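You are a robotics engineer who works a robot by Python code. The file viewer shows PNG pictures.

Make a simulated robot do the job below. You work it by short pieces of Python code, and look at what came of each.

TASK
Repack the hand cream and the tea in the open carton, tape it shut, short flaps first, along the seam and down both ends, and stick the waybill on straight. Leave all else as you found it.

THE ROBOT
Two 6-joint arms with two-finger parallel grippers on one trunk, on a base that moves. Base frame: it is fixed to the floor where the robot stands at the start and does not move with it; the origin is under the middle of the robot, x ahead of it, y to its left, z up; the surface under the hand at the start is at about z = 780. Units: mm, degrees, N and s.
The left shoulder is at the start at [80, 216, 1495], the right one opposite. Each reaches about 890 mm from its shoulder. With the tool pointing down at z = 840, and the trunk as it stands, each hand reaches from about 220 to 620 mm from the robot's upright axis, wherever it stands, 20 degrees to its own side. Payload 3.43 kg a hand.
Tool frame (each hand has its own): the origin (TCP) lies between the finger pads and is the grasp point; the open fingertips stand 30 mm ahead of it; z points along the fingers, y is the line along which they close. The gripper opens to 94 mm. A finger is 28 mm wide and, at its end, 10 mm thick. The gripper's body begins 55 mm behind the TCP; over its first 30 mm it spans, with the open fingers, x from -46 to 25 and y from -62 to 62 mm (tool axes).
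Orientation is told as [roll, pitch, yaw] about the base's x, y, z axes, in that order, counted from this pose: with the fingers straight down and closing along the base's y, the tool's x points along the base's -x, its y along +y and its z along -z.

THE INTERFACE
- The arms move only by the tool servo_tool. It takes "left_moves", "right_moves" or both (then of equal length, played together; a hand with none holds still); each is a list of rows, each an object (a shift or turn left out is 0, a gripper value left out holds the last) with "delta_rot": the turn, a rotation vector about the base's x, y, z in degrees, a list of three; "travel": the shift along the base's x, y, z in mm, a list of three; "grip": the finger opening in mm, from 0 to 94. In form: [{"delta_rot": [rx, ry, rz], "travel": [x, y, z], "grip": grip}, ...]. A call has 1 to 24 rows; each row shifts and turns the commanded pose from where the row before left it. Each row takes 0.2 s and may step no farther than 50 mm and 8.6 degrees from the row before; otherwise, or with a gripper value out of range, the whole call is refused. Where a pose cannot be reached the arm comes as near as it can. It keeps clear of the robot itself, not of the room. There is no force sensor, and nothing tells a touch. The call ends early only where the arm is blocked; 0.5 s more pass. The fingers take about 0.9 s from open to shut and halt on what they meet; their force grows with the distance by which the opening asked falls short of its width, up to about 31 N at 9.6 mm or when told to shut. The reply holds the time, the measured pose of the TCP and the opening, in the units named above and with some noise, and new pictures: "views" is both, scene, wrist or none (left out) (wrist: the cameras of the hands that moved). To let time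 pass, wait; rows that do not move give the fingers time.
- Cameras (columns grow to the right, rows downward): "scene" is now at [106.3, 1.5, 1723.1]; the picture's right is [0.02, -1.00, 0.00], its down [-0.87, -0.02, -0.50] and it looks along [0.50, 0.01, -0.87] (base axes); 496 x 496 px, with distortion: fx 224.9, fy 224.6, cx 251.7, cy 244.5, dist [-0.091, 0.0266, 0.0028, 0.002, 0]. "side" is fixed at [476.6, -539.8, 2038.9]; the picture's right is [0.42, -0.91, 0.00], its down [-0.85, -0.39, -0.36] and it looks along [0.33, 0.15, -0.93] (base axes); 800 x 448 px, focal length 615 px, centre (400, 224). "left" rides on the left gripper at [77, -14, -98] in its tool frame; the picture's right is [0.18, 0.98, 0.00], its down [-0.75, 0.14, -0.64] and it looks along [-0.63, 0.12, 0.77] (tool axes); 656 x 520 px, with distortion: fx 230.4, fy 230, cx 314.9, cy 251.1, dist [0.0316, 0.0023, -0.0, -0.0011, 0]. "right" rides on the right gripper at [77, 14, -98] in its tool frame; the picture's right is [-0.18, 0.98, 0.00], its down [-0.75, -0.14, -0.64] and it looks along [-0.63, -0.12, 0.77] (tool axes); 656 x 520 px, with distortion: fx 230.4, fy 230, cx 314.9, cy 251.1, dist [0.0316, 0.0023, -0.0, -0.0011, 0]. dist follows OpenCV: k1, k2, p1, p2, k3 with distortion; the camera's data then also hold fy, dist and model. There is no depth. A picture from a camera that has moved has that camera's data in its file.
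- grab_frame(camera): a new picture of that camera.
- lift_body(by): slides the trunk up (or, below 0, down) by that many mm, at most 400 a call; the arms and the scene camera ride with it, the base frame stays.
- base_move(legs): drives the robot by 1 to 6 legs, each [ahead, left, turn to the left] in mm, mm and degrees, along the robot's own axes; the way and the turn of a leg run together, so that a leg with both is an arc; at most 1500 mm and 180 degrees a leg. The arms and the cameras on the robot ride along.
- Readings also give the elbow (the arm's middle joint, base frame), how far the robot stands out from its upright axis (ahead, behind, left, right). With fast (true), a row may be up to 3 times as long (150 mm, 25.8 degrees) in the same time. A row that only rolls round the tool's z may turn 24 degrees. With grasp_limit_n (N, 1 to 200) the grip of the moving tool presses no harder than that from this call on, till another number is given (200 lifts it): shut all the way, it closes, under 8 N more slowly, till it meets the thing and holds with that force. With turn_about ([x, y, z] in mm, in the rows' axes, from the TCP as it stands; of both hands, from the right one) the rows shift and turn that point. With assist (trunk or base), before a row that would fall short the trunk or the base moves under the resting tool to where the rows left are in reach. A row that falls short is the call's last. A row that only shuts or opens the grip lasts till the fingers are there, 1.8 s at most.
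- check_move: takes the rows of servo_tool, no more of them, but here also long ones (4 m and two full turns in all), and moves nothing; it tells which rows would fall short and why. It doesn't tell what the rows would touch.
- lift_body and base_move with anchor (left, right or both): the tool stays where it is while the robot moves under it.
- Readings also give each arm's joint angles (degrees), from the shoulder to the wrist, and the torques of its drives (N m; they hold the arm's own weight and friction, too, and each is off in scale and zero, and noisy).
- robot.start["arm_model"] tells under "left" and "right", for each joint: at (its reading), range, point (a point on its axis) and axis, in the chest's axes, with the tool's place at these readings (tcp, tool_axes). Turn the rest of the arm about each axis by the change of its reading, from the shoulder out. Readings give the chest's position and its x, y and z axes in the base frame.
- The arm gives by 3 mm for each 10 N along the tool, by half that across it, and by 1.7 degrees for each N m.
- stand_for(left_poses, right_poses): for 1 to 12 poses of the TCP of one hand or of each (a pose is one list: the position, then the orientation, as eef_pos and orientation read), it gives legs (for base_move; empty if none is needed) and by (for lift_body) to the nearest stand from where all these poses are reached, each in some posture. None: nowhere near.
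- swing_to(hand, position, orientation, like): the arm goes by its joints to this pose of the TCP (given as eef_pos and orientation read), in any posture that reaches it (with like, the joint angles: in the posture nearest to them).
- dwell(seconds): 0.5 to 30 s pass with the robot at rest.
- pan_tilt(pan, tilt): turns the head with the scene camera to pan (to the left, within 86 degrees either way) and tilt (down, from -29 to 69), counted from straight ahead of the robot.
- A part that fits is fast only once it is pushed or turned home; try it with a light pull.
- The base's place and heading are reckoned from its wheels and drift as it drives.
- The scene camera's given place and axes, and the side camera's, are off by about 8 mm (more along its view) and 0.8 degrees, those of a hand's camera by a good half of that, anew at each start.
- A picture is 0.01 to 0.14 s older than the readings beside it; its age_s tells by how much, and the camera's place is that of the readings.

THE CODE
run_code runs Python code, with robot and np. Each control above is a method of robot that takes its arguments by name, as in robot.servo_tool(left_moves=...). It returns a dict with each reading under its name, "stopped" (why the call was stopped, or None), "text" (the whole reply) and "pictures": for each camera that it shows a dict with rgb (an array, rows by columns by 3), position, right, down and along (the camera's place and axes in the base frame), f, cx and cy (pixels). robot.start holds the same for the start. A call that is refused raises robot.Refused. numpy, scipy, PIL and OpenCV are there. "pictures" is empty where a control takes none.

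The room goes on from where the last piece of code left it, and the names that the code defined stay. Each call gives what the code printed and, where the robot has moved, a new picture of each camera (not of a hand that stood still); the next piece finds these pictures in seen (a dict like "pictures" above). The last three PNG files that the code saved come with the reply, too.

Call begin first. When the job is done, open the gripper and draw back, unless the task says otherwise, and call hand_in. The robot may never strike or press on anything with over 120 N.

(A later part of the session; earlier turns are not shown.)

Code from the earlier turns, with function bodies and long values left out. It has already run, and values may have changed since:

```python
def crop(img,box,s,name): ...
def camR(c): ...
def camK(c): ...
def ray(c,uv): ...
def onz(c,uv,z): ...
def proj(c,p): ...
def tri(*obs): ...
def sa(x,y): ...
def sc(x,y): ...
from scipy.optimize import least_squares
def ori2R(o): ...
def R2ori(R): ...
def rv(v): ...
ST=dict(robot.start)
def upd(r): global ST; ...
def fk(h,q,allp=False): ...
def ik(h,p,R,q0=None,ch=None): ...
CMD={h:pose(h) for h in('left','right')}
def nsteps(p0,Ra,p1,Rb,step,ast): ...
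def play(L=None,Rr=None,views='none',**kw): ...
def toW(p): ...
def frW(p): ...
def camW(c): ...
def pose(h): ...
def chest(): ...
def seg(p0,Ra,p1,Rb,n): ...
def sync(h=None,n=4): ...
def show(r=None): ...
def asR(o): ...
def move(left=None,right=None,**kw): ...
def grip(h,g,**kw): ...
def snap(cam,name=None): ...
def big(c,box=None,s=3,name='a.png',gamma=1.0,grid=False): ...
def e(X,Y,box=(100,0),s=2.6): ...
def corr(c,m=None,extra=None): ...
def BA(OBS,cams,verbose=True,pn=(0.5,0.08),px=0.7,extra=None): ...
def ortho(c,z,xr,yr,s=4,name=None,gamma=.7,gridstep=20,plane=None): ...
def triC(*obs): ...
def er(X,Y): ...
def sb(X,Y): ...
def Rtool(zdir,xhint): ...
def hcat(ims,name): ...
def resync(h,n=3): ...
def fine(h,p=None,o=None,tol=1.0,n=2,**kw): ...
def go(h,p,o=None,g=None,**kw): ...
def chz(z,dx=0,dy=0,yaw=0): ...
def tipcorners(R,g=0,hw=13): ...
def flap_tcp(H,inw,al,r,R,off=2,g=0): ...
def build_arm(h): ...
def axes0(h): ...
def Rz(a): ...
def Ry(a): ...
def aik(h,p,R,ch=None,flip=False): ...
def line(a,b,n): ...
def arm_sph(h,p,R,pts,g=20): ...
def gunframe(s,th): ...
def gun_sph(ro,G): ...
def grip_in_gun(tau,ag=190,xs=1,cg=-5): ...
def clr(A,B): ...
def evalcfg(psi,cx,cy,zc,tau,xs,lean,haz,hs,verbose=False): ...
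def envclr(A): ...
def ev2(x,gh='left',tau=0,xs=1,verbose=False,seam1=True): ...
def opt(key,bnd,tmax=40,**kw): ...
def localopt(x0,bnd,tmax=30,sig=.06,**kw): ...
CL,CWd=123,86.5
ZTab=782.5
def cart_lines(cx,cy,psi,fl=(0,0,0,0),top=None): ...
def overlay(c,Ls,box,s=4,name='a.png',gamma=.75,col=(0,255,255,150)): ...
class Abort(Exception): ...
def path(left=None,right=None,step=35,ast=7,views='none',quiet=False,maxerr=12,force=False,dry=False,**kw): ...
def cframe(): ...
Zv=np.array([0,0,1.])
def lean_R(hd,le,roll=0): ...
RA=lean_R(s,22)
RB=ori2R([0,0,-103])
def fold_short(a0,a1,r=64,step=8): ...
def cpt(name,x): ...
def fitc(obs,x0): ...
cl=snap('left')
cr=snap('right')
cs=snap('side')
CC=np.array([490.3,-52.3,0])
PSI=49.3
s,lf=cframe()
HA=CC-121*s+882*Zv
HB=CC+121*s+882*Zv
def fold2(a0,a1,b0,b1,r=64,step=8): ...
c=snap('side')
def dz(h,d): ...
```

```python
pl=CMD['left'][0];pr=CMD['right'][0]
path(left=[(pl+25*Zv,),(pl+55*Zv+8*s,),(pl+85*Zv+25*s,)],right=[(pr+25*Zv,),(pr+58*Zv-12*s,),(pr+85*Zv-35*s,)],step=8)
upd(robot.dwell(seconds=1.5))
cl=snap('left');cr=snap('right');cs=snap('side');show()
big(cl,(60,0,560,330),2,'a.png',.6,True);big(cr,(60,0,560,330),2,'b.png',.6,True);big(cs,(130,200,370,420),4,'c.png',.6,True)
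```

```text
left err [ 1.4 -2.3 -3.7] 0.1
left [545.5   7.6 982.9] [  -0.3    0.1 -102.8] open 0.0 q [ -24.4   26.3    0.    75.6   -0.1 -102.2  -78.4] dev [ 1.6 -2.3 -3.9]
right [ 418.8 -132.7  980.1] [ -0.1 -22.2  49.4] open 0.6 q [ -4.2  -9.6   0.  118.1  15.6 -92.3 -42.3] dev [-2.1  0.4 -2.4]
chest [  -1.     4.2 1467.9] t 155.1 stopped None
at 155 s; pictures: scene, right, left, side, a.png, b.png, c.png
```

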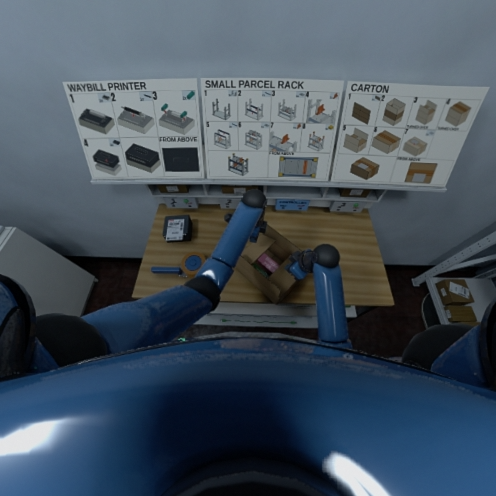

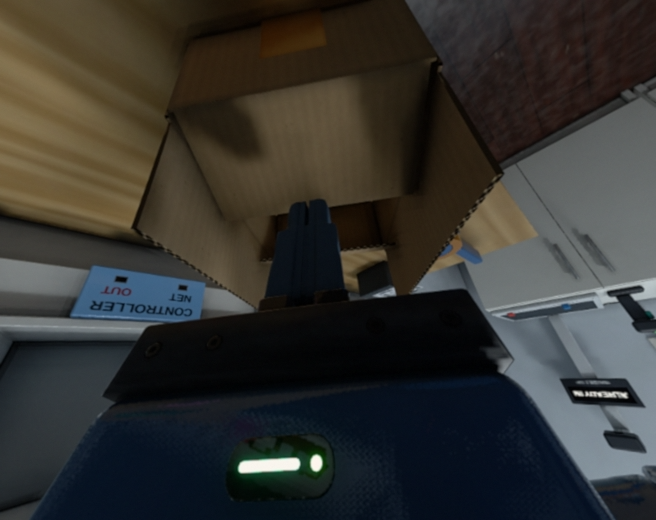

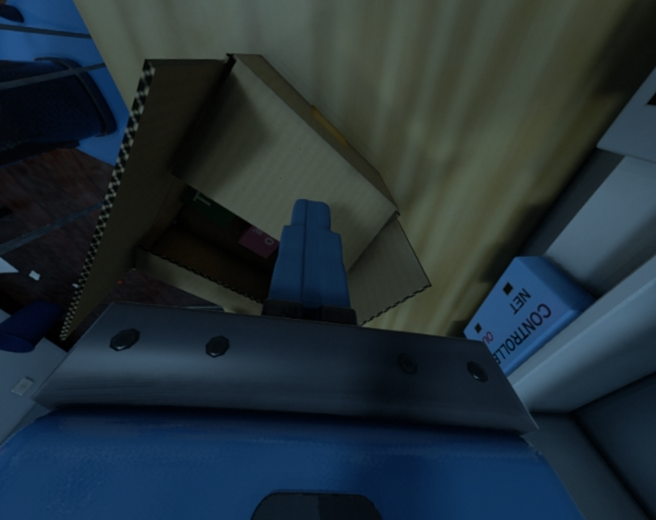

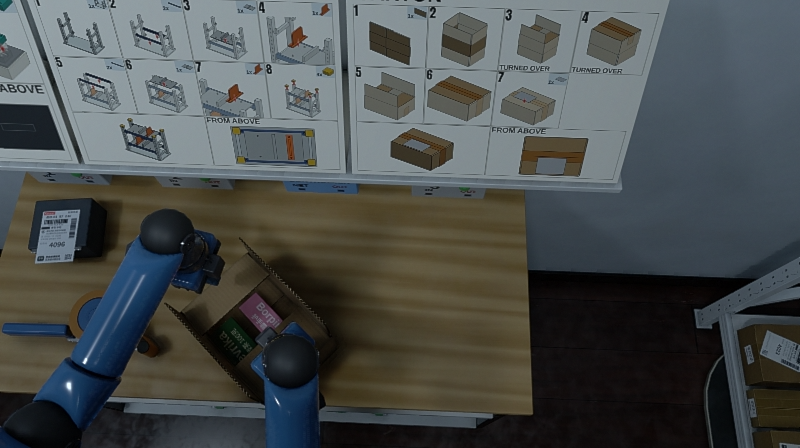

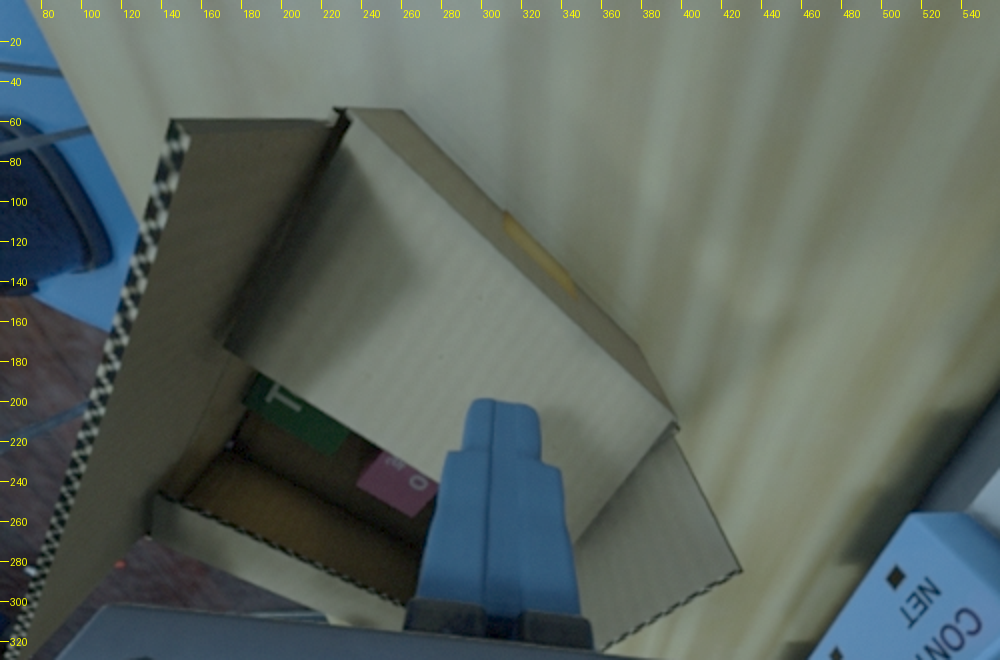

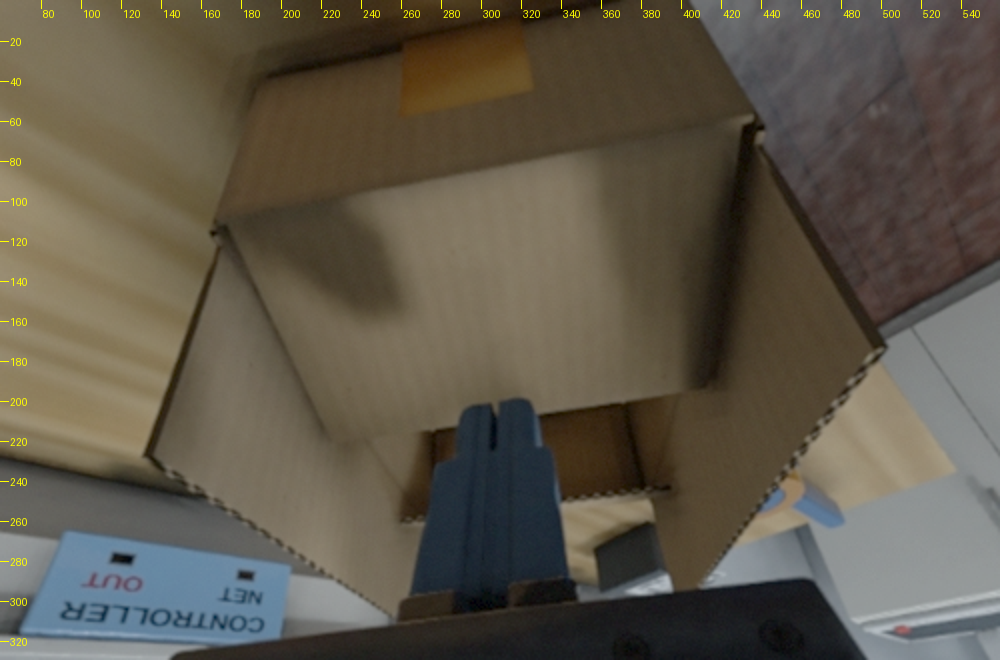

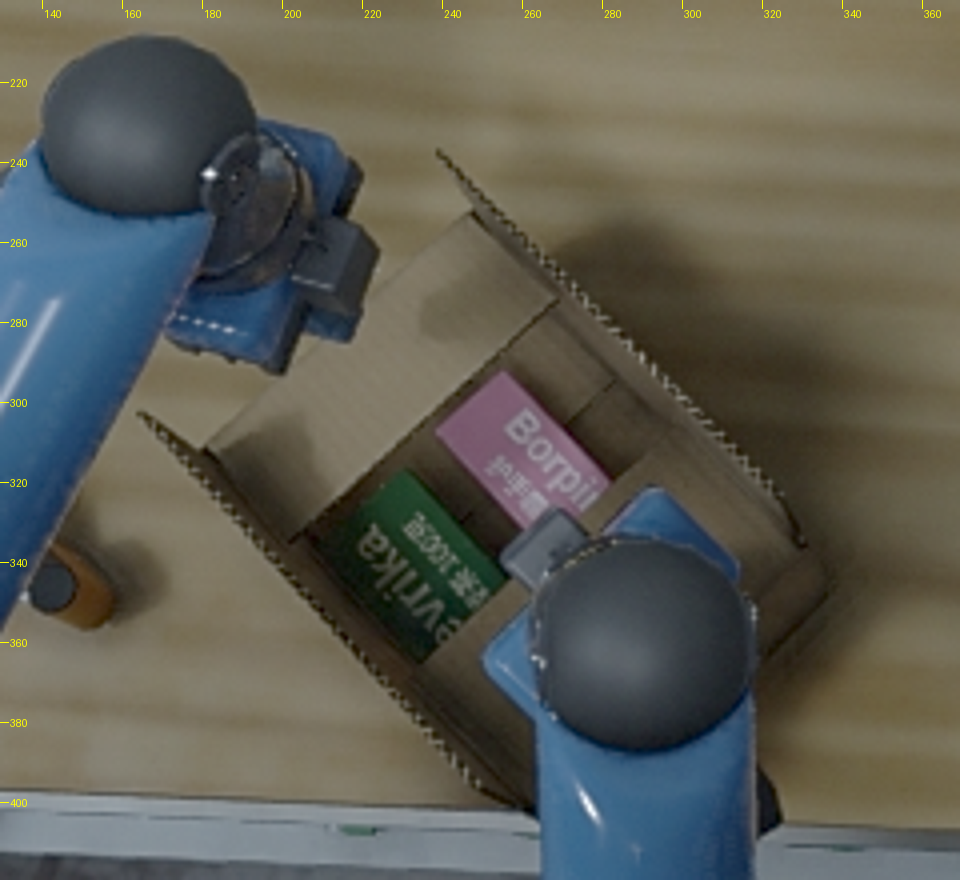

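```python
DIM=np.array([123,86.5,885,882,84,82,886,84,120.])
def cpt(name,x,D=None):
    L_,W_,zh,zs,ls,ws,zl,ll,ul=DIM if D is None else D
    cx,cy,psi,aA,aB,aR,aL=x[:7]; k,en,sd=name[0],name[1],name[2]
    su=-1 if en=='A' else 1; sv=-1 if sd=='R' else 1
    if k=='b': u,v,z=su*L_,sv*W_,ZTab+1
    if k=='h': u,v,z=su*L_,sv*W_,zh
    if k=='s':
        a=np.radians(aA if en=='A' else aB); u,v,z=su*(L_-2-ls*np.sin(a)),sv*ws,zs+ls*np.cos(a)
    if k=='l':
        a=np.radians(aR if sd=='R' else aL); u,v,z=su*ul,sv*(W_-2-ll*np.sin(a)),zl+ll*np.cos(a)
    return np.array([cx,cy,z])+Rz(psi)@np.array([u,v,0])
def fitc(obs,x0,dims=False):
    x0=np.r_[x0,DIM] if dims else np.array(x0,float); w=np.r_[np.full(7,.003),np.full(9,.15)][:len(x0)]
    def f(x): return np.r_[np.concatenate([(proj(corr(c),cpt(n,x,x[7:] if dims else None))-uv)*np.linalg.norm(cpt(n,x)-c['position'])/c['f'] for c,n,uv in obs]),(x-x0)*w]
    r=least_squares(f,x0,loss='soft_l1',f_scale=2); print(r.x,np.linalg.norm(r.fun[:-len(x0)].reshape(-1,2),axis=1)); return r.x
h2=lambda X,Y:(60+X/2-.5,Y/2-.5); s4=lambda X,Y:(130+X/4-.5,200+Y/4-.5)
ob=[(cr,'hAR',h2(212,233)),(cr,'hAL',h2(763,127)),(cr,'bAR',h2(258,79)),(cr,'sAR',h2(333,443)),(cr,'sAL',h2(705,388)),(cr,'lAR',h2(148,456)),(cr,'lAL',h2(882,348)),(cr,'sBR',h2(402,521)),(cr,'sBL',h2(668,489)),
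(cl,'hBL',h2(333,109)),(cl,'bBL',h2(402,110)),(cl,'hBR',h2(679,428)),(cl,'bBR',h2(638,346)),(cl,'sBL',h2(224,346)),(cl,'lBL',h2(176,120)),(cl,'lBR',h2(741,571)),(cl,'sAL',h2(160,493)),
(cs,'lBR',s4(437,150)),(cs,'lBL',s4(139,412)),(cs,'sBR',s4(556,301)),(cs,'sBL',s4(290,541)),(cs,'bAR',s4(831,588)),(cs,'sAR',s4(656,452))]
X=fitc(ob,[481,-63,49,70,70,0,0],True)
```

```text
[480.7 -62.9  47.8  63.7  64.1  -2.   -2.2 121.7  87.  887.3 878.6  85.   80.6 886.4  84.5 116.8] [ 1.3  3.2  1.8  2.2  1.   1.7  3.   2.   2.5  2.5  1.1  0.4  2.2  3.2  2.2  3.1  0.3  1.7  1.3  1.   0.7  2.  17.6]
at 155 s; pictures: none, as the robot has not moved
```

```python
CC=np.array([480.7,-62.9,0]);PSI=47.8;s,lf=cframe();HA=CC-120*s+881*Zv; HB=CC+120*s+881*Zv
RA=lean_R(s,15); RB=ori2R([0,0,-115])
go('right',flap_tcp(HA,s,64,58,RA,12),RA); go('left',flap_tcp(HB,-s,64,58,RB,12),RB)
fold2(64,105,64,105,r=58)
for a in(112,119,125):
    move(right=(flap_tcp(HA,s,a,58,RA),),left=(flap_tcp(HB,-s,a,58,RB),),step=4)
    print(a,pose('left')[0]-CMD['left'][0],pose('right')[0]-CMD['right'][0],ST['left_joint torques'],ST['right_joint torques'])
    if max(pose(h)[0][2]-CMD[h][0][2] for h in CMD)>4.5: break
show()
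```

```text
112 [-2.7 -0.2  2.5] [-0.8 -1.4  2.4] [-0.03, 14.28, -1.06, 6.13, 0.23, 0.03, 0.06] [1.28, 6.6, 0.58, 5.62, 0.17, 0.2, -0.15]
left err [-2.9  0.6  3.6] 0.5
119 [-2.9  0.6  3.6] [-0.5  0.6  3.8] [0.87, 14.04, -1.07, 5.53, 0.07, -0.15, 0.02] [0.92, 5.36, 0.93, 5.32, 0.19, 0.07, -0.11]
125 [-2.2  0.6  3.1] [-0.3  1.2  3.7] [0.52, 14.31, -1.07, 5.52, -0.1, -0.05, 0.13] [1.62, 4.9, 0.7, 5.3, -0.05, 0.05, -0.18]
left [523.1 -13.1 889.6] [   0.1    0.4 -115.2] open 0.0 q [-27.8  25.1   0.   60.6  -0.4 -85.7 -87.2] dev [-2.2  0.6  3.1]
right [ 431.1 -116.   890.2] [  0.  -15.1  47.9] open 0.6 q [ -9.9  -5.4   0.   99.2   9.4 -82.1 -38.5] dev [-0.3  1.2  3.7]
chest [  -0.5    3.7 1467.5] t 162.7 stopped None
at 163 s; pictures: scene, right, left, side
```

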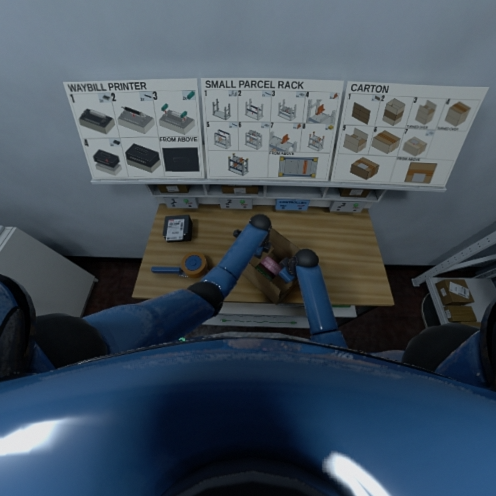

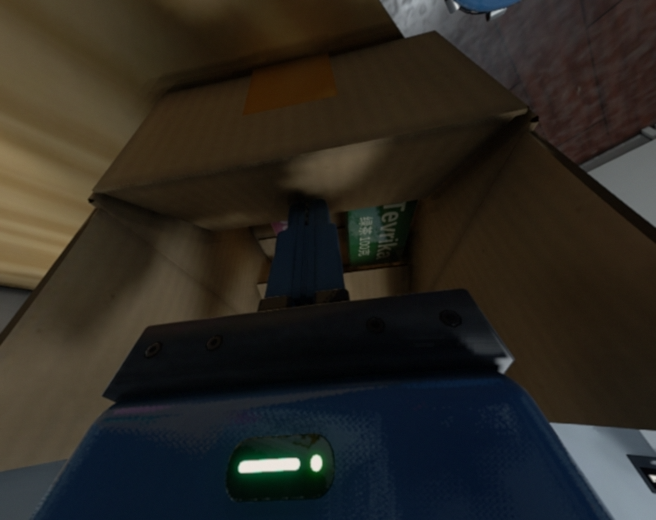

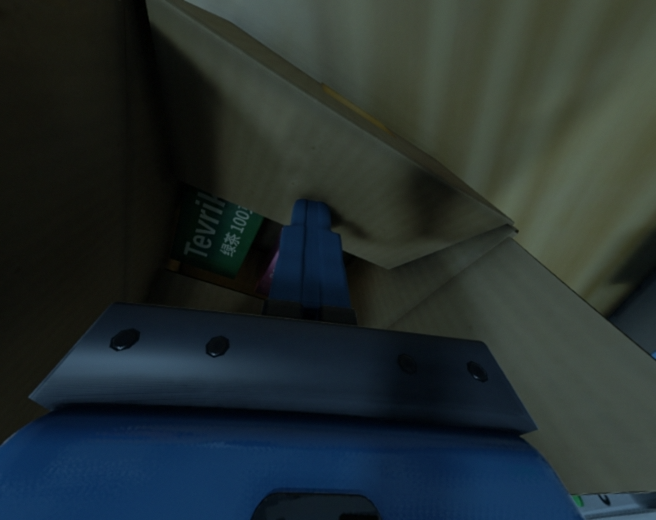

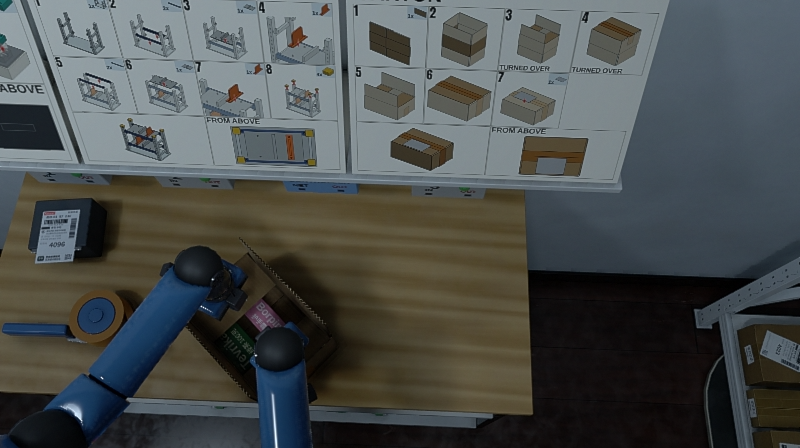

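```python
move(right=(flap_tcp(HA,s,131,58,RA),),left=(flap_tcp(HB,-s,131,58,RB),),step=4,quiet=True); show()
cl=snap('left');cr=snap('right'); hcat([big(cl,(100,0,560,330),1.5,None,.6),big(cr,(60,0,560,330),1.5,None,.6)],'c.png')
upd(robot.dwell(seconds=8))
fold2(130,60,130,60,r=58)
pl=CMD['left'][0];pr=CMD['right'][0]
move(left=(pl+45*Zv+20*s,),right=(pr+45*Zv-25*s,),step=12)
upd(robot.dwell(seconds=1.5))
cl=snap('left');cr=snap('right');cs=snap('side');show()
big(cl,(60,0,560,330),2,'a.png',.6,True);big(cr,(60,0,560,330),2,'b.png',.6,True)
```

```text
left [524.3 -11.5 884.2] [  -0.1    0.5 -114.9] open 0.0 q [-27.6  25.6   0.   58.9  -0.5 -84.6 -87.4] dev [-2.4  0.7  2.3]
right [ 430.3 -118.3  884.3] [ -0.  -15.3  48.1] open 0.6 q [ -9.6  -5.6   0.   98.4   9.6 -80.9 -38.9] dev [0.3 0.6 2.7]
chest [  -0.9    3.4 1467.9] t 163.5 stopped None
left [542.4   8.2 993. ] [  -0.2    0.5 -115. ] open 0.0 q [ -24.6   26.     0.    77.9   -0.4 -104.1  -90.5] dev [-1.9  1.  -0.3]
right [ 410.  -141.   990.8] [ -0. -15.  48.] open 0.6 q [  -6.2   -7.7    0.   119.9   10.2 -100.7  -38.9] dev [ 0.  -0.2  2.2]
chest [   0.2    3.2 1467.4] t 177.7 stopped None
at 178 s; pictures: scene, right, left, side, c.png, a.png, b.png
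```

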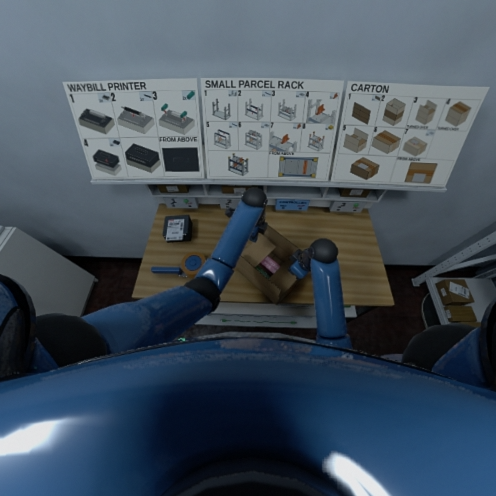

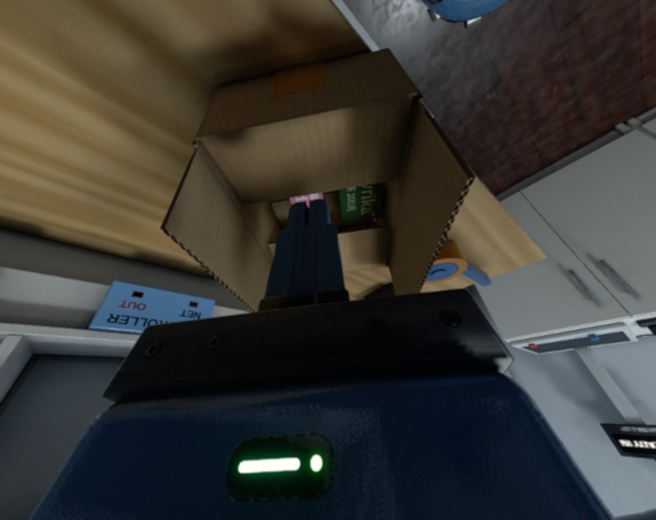

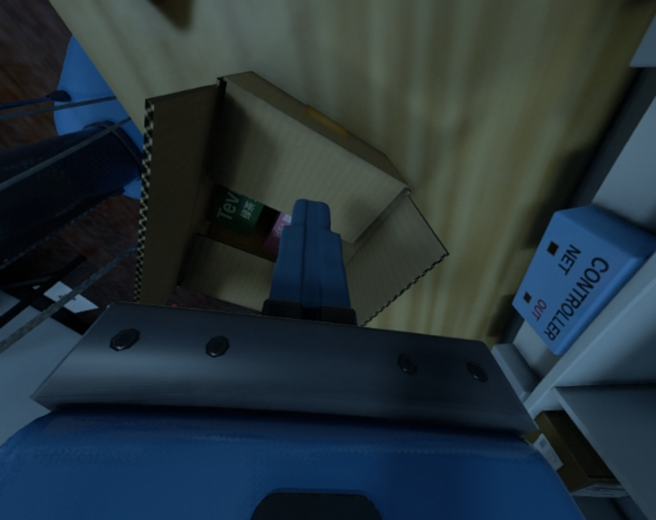

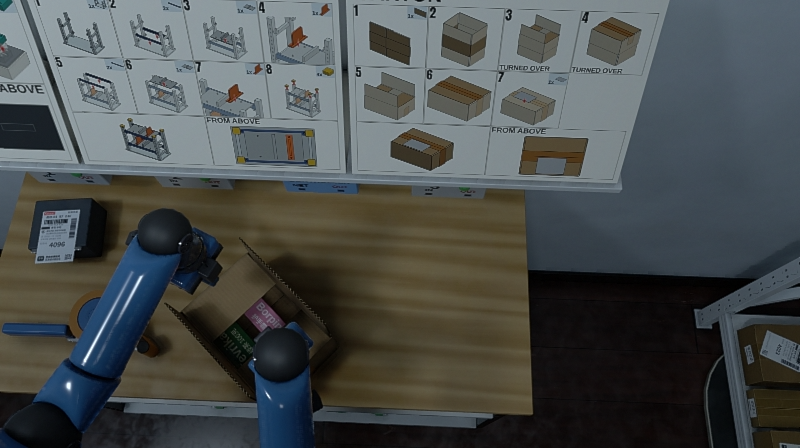

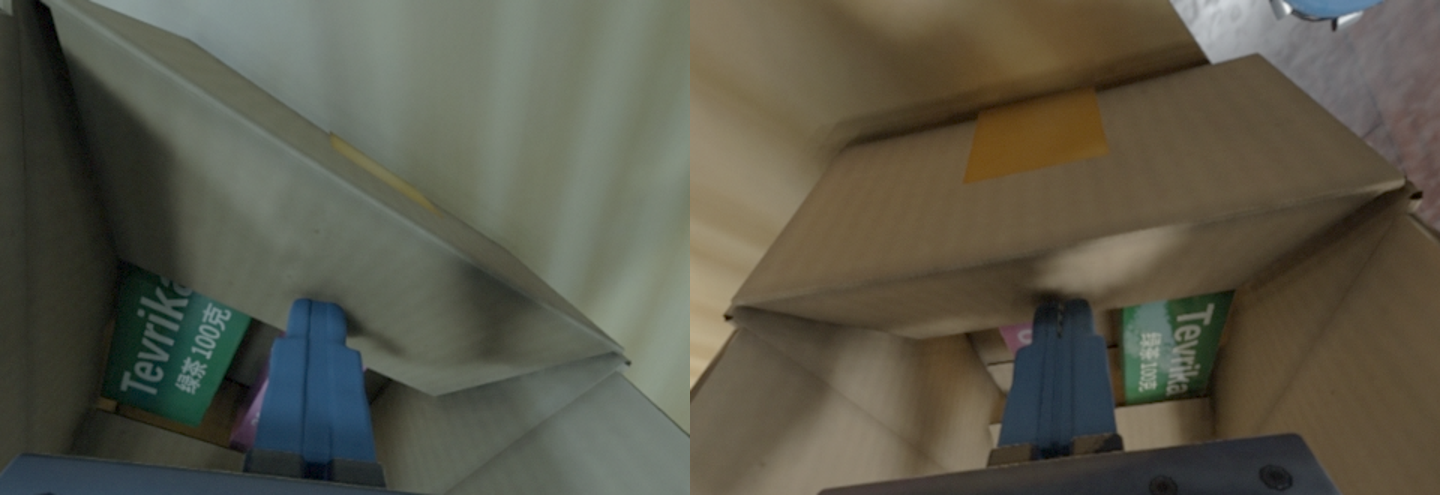

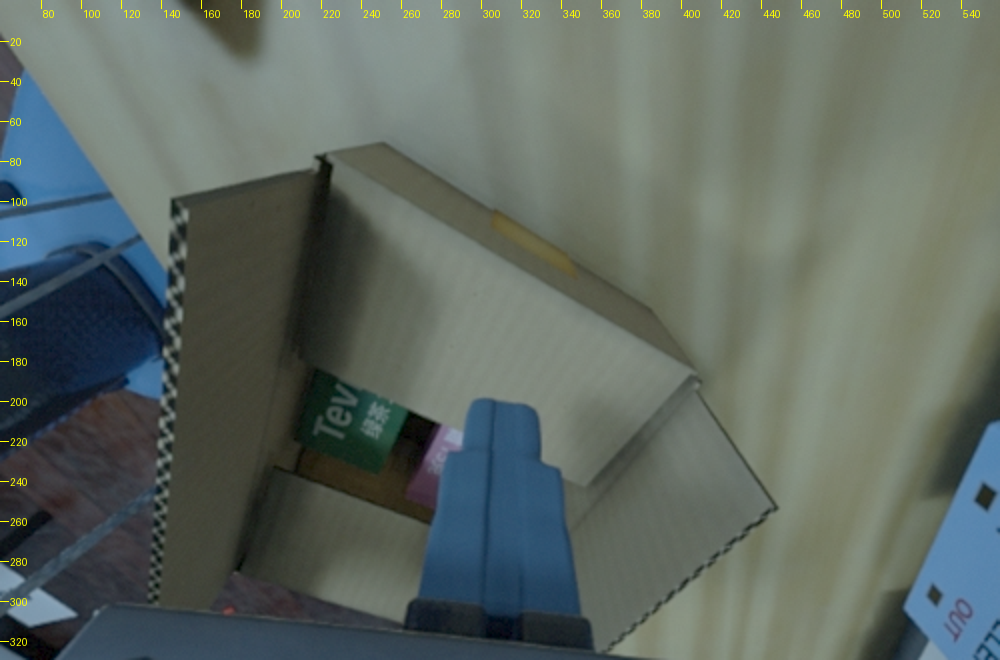

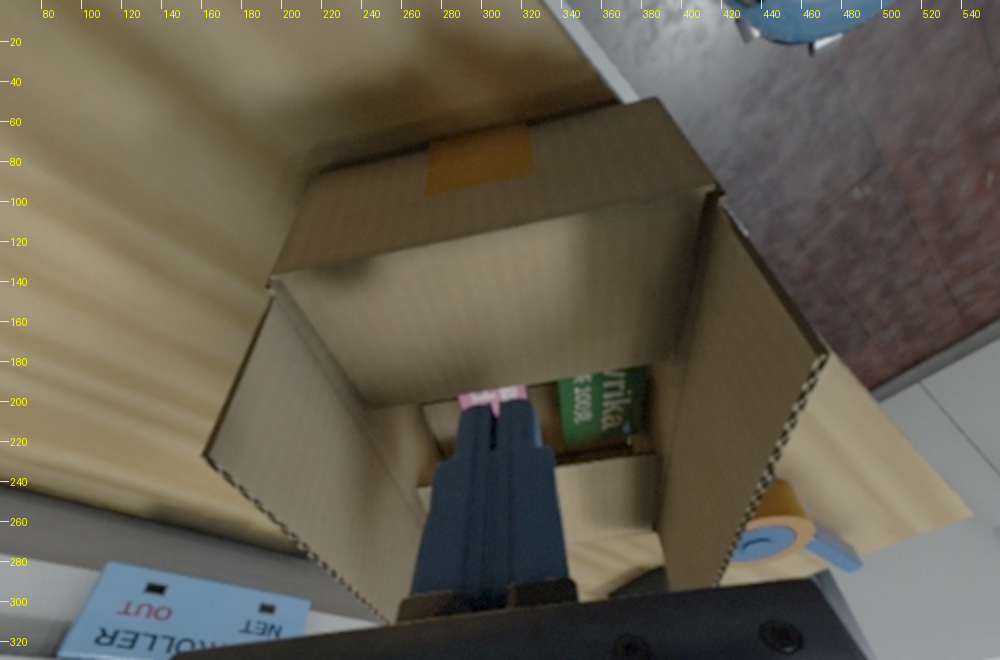

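```python
DIM=X[7:].copy()
ob=[(cr,'hAR',h2(268,286)),(cr,'hAL',h2(723,192)),(cr,'bAR',h2(312,173)),(cr,'bAL',h2(657,97)),(cr,'sAR',h2(372,408)),(cr,'lAR',h2(205,455)),(cr,'lAL',h2(824,356)),(cr,'sBR',h2(418,486)),(cr,'sBL',h2(653,455)),
(cl,'hBL',h2(316,157)),(cl,'bBL',h2(385,142)),(cl,'hBR',h2(701,382)),(cl,'bBR',h2(651,309)),(cl,'sBR',h2(587,486)),(cl,'lBL',h2(178,201)),(cl,'lBR',h2(776,509)),(cl,'sAL',h2(276,467))]
X=fitc(ob,[481,-63,48,90,90,0,0],True)
CC=np.array([X[0],X[1],0]);PSI=X[2];s,lf=cframe()
HR=CC-84.5*lf+886*Zv; HLf=CC+84.5*lf+886*Zv
for leR,leL in((5,25),(10,25),(15,20)):
  for a in(0,45,90):
    RR=lean_R(lf,leR); RL=lean_R(-lf,leL)
    pr=flap_tcp(HR,lf,a,55,RR);pl=flap_tcp(HLf,-lf,a,55,RL)
    qr,mr,ptr=aik('right',pr,RR);ql,ml,ptl=aik('left',pl,RL)
    A=arm_sph('right',pr,RR,ptr,0);B=arm_sph('left',pl,RL,ptl,0)
    print(leR,leL,a,pr,qr,round(mr),pl,ql,round(ml),round(clr(A,B)),round(envclr(A)))
```

```text
[482.3 -62.9  47.5  97.   95.7  -4.4  -3.9 122.3  87.1 886.3 878.4  82.6  81.4 884.8  83.  114.9] [1.7 0.6 1.3 1.3 0.6 1.9 0.9 2.2 1.3 3.6 0.7 0.4 2.  2.4 0.8 2.2 0.6]
5 25 0 [ 557.5 -131.9  970.9] [  -7.9   23.2    0.    78.1    4.  -104.5 -128.6] 11 [400.6  12.1 968.2] [-30.   -8.9   0.  114.6   5.3 -81.3 -12.3] 32 139 49
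5 25 45 [ 523.3 -100.5  962.1] [ -12.3   18.3    0.    83.9    4.2 -105.1 -124.1] 10 [436.  -20.4 956.6] [-31.7  -1.7   0.  105.2   4.6 -78.9 -10.7] 36 59 83
5 25 90 [506.  -84.6 919. ] [ -14.8   15.9    0.    79.8    4.2  -98.3 -122.2] 17 [451.3 -34.4 920.7] [-32.3   1.1   0.   95.6   4.5 -72.2 -10.7] 43 15 111
10 25 0 [ 559.3 -133.6  970.5] [  -6.2   25.5    0.    74.1    7.8 -106.  -129.5] 9 [400.6  12.1 968.2] [-30.   -8.9   0.  114.6   5.3 -81.3 -12.3] 32 148 44
10 25 45 [ 524.7 -101.8  961.1] [ -10.4   20.2    0.    80.5    8.3 -106.6 -125.1] 8 [436.  -20.4 956.6] [-31.7  -1.7   0.  105.2   4.6 -78.9 -10.7] 36 68 79
10 25 90 [507.9 -86.4 919.8] [ -12.6   17.8    0.    76.7    8.3 -100.1 -123.7] 15 [451.3 -34.4 920.7] [-32.3   1.1   0.   95.6   4.5 -72.2 -10.7] 43 25 96
15 20 0 [ 561.  -135.2  970. ] [  -4.5   27.9    0.    69.4   11.5 -107.3 -130.5] 8 [402.1  10.8 969.2] [-30.7  -5.8   0.  113.    4.  -87.6 -11.3] 27 150 30
15 20 45 [ 526.1 -103.1  959.9] [  -8.6   22.2    0.    76.6   12.2 -107.9 -126. ] 7 [437.3 -21.6 958.4] [-32.3   1.3   0.  103.5   3.5 -85.  -10. ] 30 68 65
15 20 90 [509.8 -88.1 920.3] [ -10.7   19.9    0.    73.    12.2 -101.7 -125.2] 13 [453.1 -36.  920.6] [-32.8   4.1   0.   93.4   3.4 -77.8  -9.9] 37 25 81
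at 178 s; pictures: none, as the robot has not moved
```

```python
RR=lean_R(lf,8); RL=lean_R(-lf,25)
pr=flap_tcp(HR,lf,-4,62,RR,14);pl=flap_tcp(HLf,-lf,-4,62,RL,14)
CMD['left']=pose('left');CMD['right']=pose('right')
move(left=([542,12,1015],),right=([410,-150,1018],))
path(left=[([480,80,1020],lean_R(-lf,15)),(pl+45*Zv+10*lf,RL),(pl,)],right=[([490,-215,1010],[0,-8,90]),(pr+15*Zv-25*lf,RR),(pr,)])
fine('left');fine('right');show()
cs=snap('side'); overlay(cs,cart_lines(CC[0],CC[1],PSI,(96,96,-4,-4)),(130,200,370,420))
```

```text
left [389.   22.9 973.8] [  0.3 -25.3 -42.6] open 0.0 q [-29.7 -11.2   0.  117.6   5.2 -81.7 -12.5] dev [ 0.7 -0.4  0.6]
right [ 569.8 -142.9  975.6] [  0.   -7.9 137.5] open 0.6 q [  -5.7   26.3    0.    73.9    6.1 -105.3 -130.5] dev [-0.9  1.1 -0.1]
chest [   0.1    3.3 1467.4] t 184.2 stopped None
at 184 s; pictures: scene, right, left, side, a.png
```

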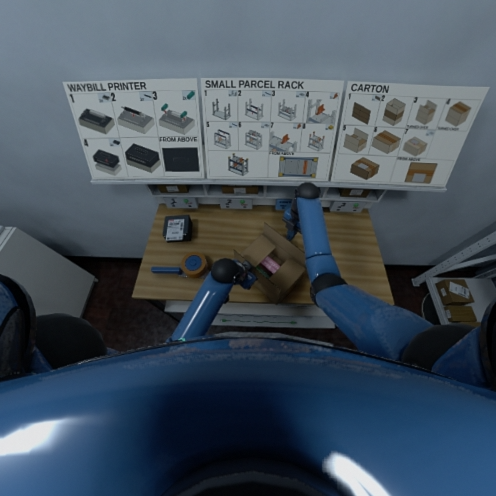

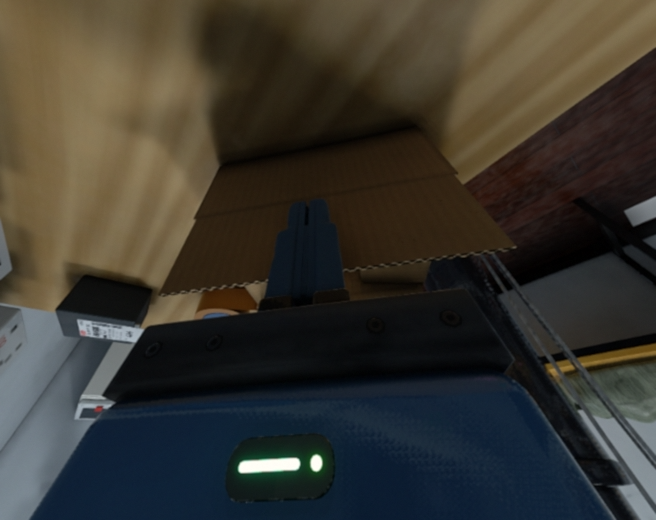

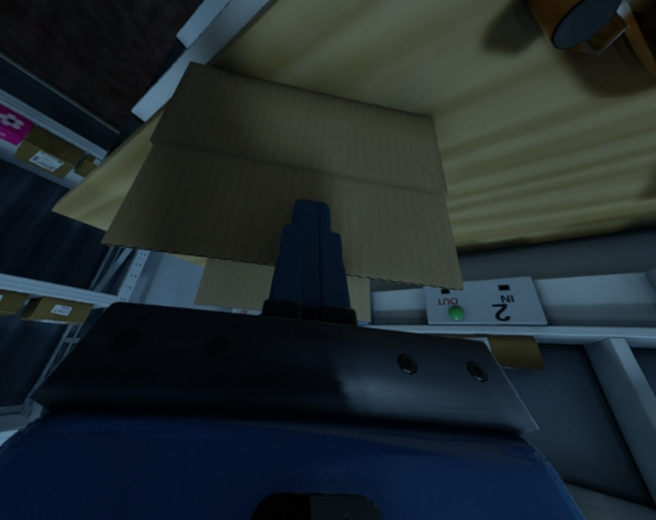

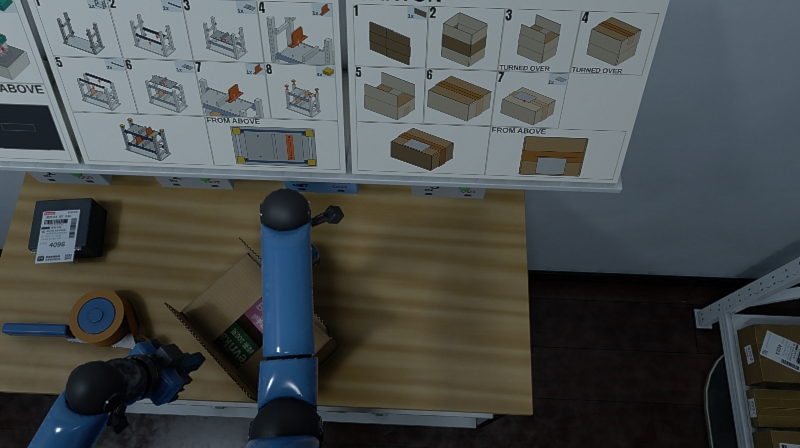

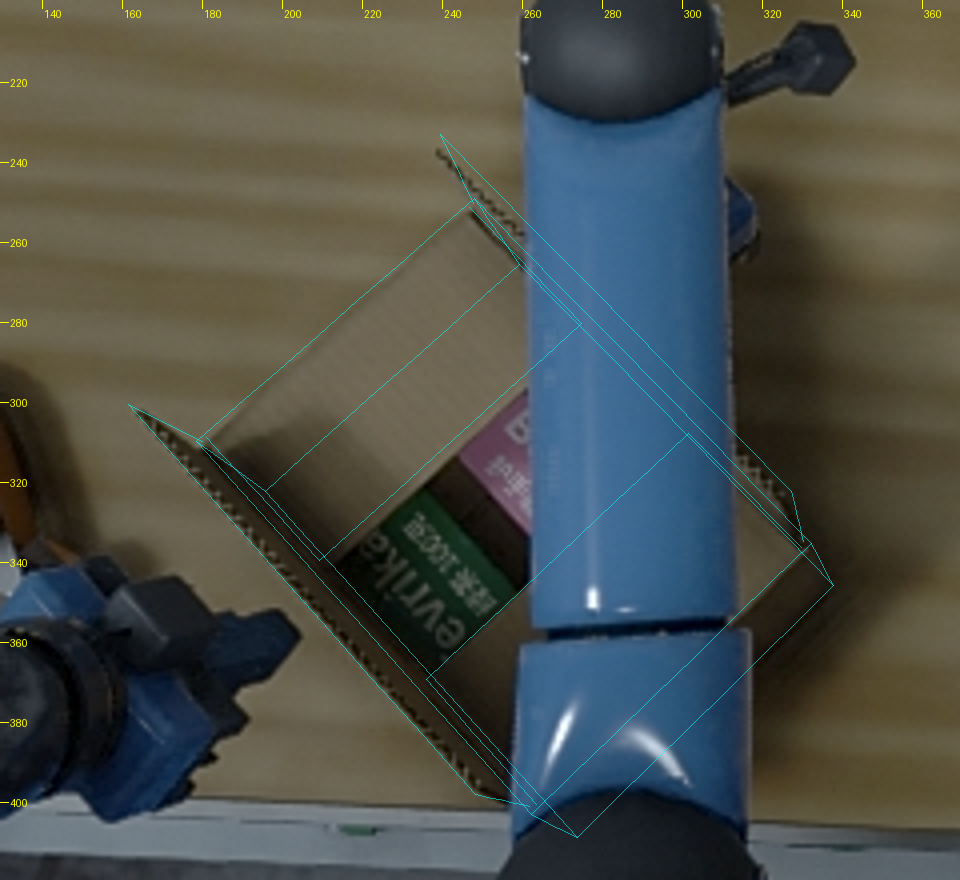

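```python
def foldL(a0,a1,b0,b1,r=(63,60),step=7,**kw):
    n=max(2,int(max(abs(a1-a0),abs(b1-b0))/5)+1)
    return path(right=[(flap_tcp(HR,lf,a,r[0],RR),) for a in np.linspace(a0,a1,n)],left=[(flap_tcp(HLf,-lf,a,r[1],RL),) for a in np.linspace(b0,b1,n)],step=step,**kw)
foldL(-4,50,-4,50); show()
cl=snap('left');cr=snap('right');cs=snap('side')
Ls=cart_lines(CC[0],CC[1],PSI,(None,None,50,50))
overlay(cl,Ls,(60,0,560,330),2,'a.png',.6);overlay(cr,Ls,(60,0,560,330),2,'b.png',.6);overlay(cs,Ls,(130,200,370,420),4,'c.png',.6)
```

```text
right err [-3.4  0.5  2.4] 0.0
left [442.  -24.6 957.7] [  0.3 -25.  -42.7] open 0.0 q [-32.   -0.6   0.  104.    4.2 -78.8 -10.4] dev [-0.1  1.4  1.8]
right [513.  -93.6 965.4] [  0.   -8.  137.4] open 0.6 q [ -12.3   18.3    0.    84.3    6.9 -107.1 -123.3] dev [-3.4  0.5  2.4]
chest [  -2.3    3.8 1467.9] t 187.1 stopped None
at 187 s; pictures: scene, right, left, side, a.png, b.png, c.png
```

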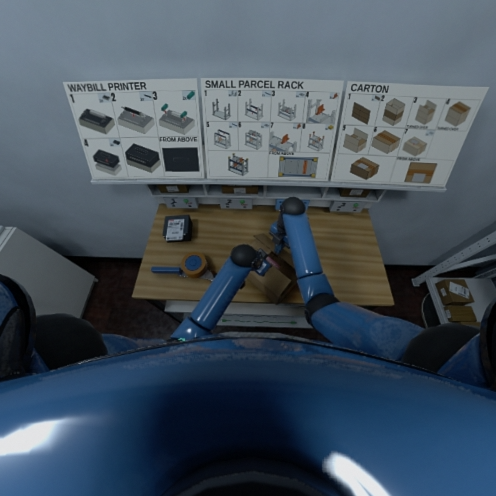

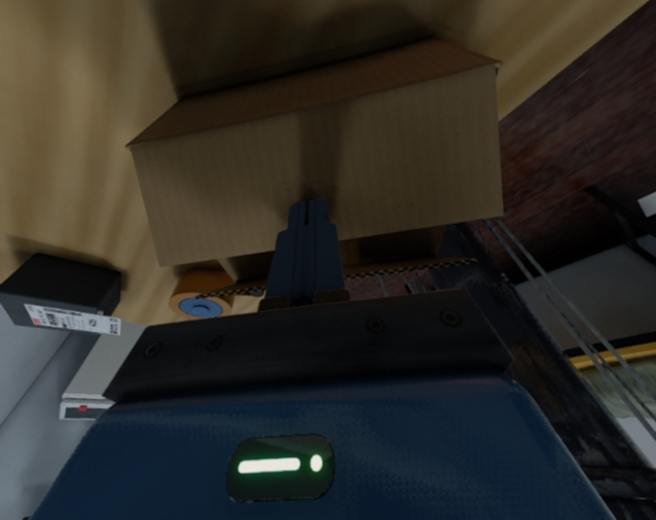

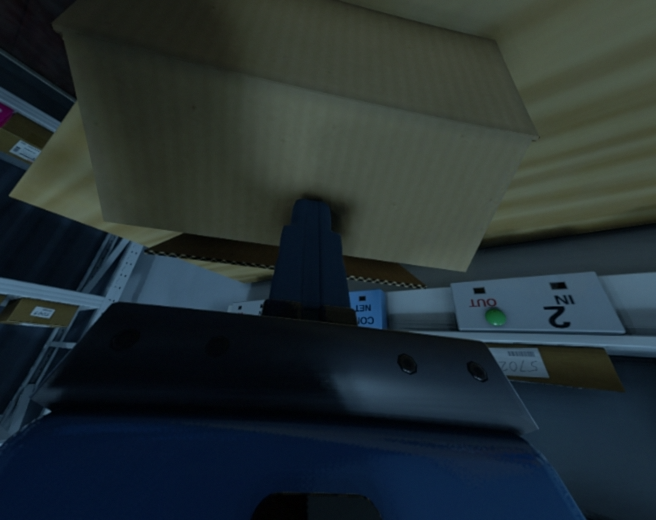

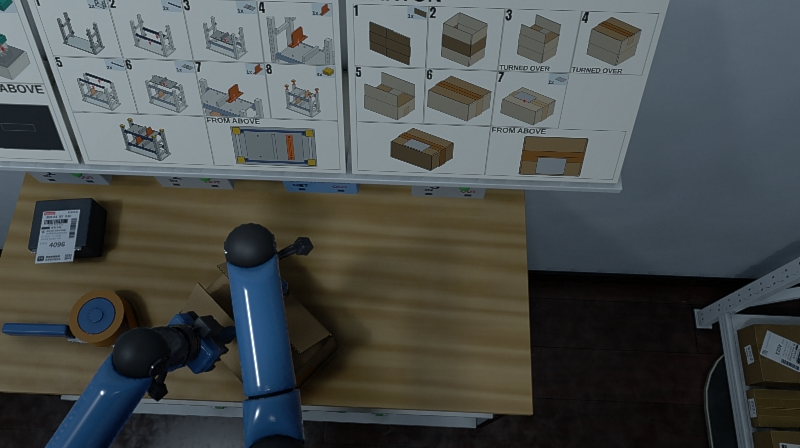

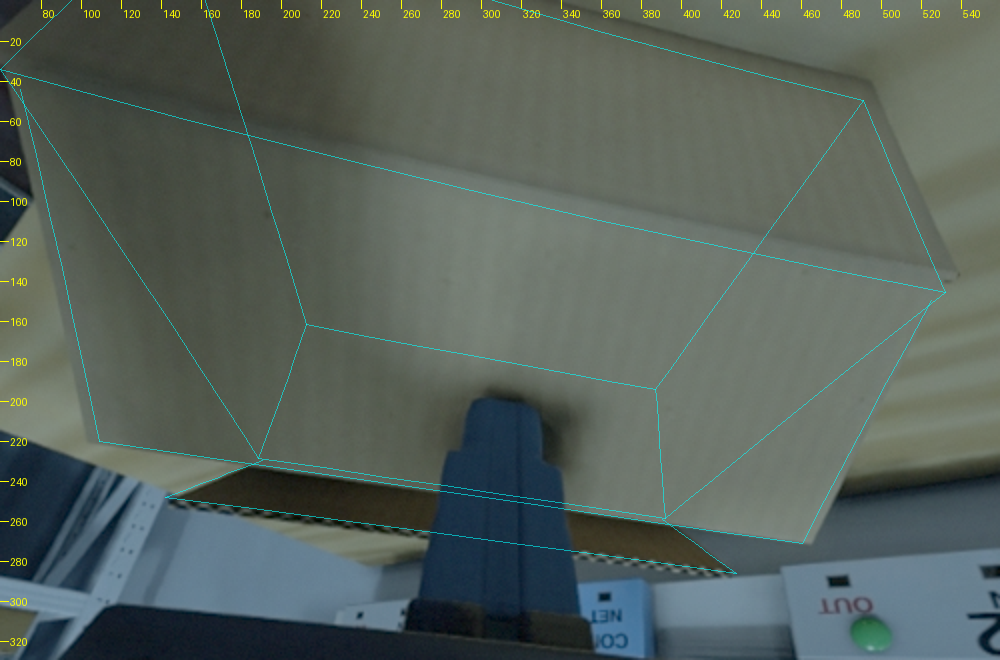

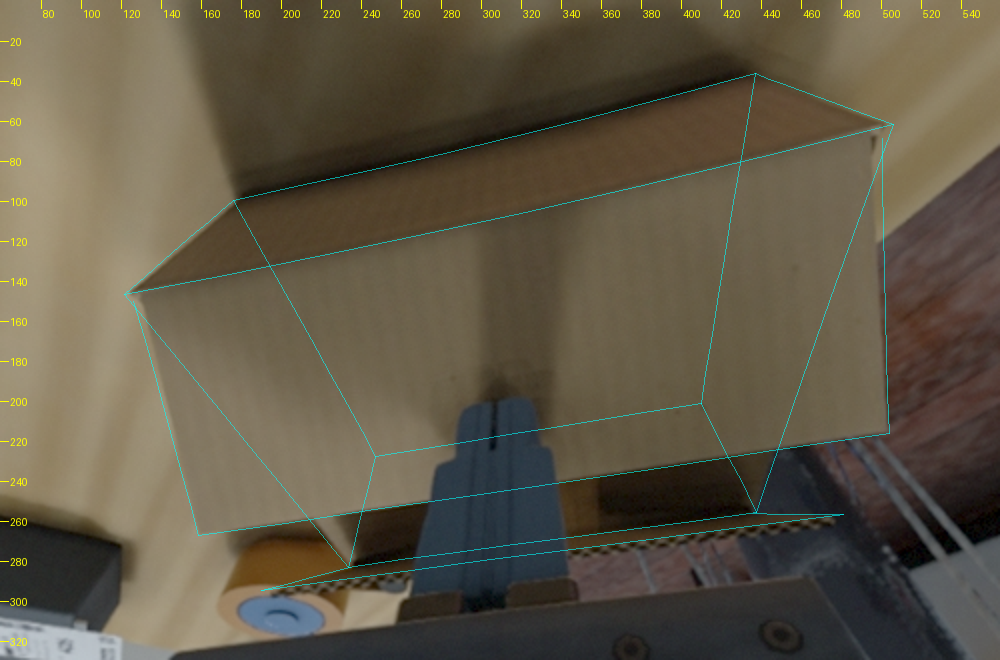

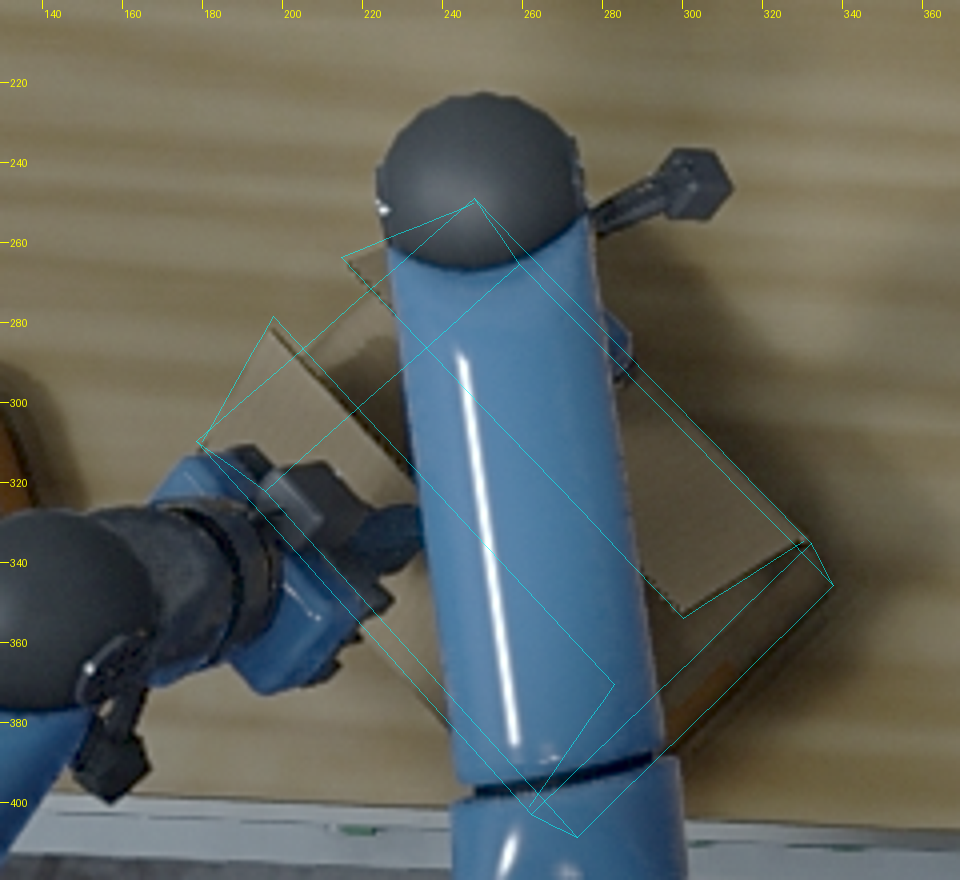

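```python
wr=[];wl=[]
for t in np.linspace(0,1,9)[1:]:
    a=50+38*t; RR=lean_R(lf,8+9*t); RL=lean_R(-lf,25+10*t)
    wr.append((flap_tcp(HR,lf,a,63-2*t,RR)+2*lf,RR)); wl.append((flap_tcp(HLf,-lf,a,60+2*t,RL)+2*lf,RL))
path(left=wl,right=wr,step=7); show(); print(ST['left_joint torques'],ST['right_joint torques'])
for i in range(3):
    move(left=dz('left',-2.5),right=dz('right',-2.5),step=4,quiet=True)
    print(pose('left')[0],pose('right')[0],pose('left')[0]-CMD['left'][0],pose('right')[0]-CMD['right'][0],ST['left_joint torques'],ST['right_joint torques'])
```

```text
right err [-2.9  0.3  3.3] 0.1
left [450.2 -34.1 925.2] [  0.3 -35.4 -42.8] open 0.0 q [-31.3  -3.9   0.   98.5   7.4 -59.9 -13.1] dev [-1.2  0.4  3.4]
right [501.9 -83.3 925.5] [ -0.1 -17.1 137.5] open 0.6 q [ -10.8   19.7    0.    73.6   14.1 -103.4 -124.6] dev [-2.9  0.3  3.3]
chest [  -2.2    2.9 1467.4] t 189.1 stopped None
[-0.64, 7.02, -1.07, 5.98, 0.29, 0.47, 0.15] [1.18, 11.32, 0.6, 5.13, 0.09, 0.08, -0.19]
[450.1 -34.2 922.2] [501.8 -81.5 922.7] [-1.2  0.3  2.9] [-3.  2.  3.] [-0.75, 6.29, -1.13, 5.85, 0.37, 0.21, 0.15] [0.22, 12.66, 0.49, 5.51, 0.14, 0.44, -0.12]
[450.4 -33.6 920.8] [501.4 -81.4 918.5] [-1.   0.8  4. ] [-3.4  2.1  1.3] [-0.68, 7.39, -1.03, 5.67, 0.44, 0.21, 0.12] [0.59, 12.85, 0.64, 5.49, 0.16, 0.37, -0.19]
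[451.  -34.7 918.9] [500.3 -81.3 917. ] [-0.4 -0.2  4.6] [-4.6  2.3  2.3] [0.41, 6.56, -1.11, 6.36, 0.18, 0.21, 0.08] [0.48, 11.63, 0.73, 5.3, 0.18, -0.02, -0.14]
at 191 s; pictures: scene, right, left, side
```

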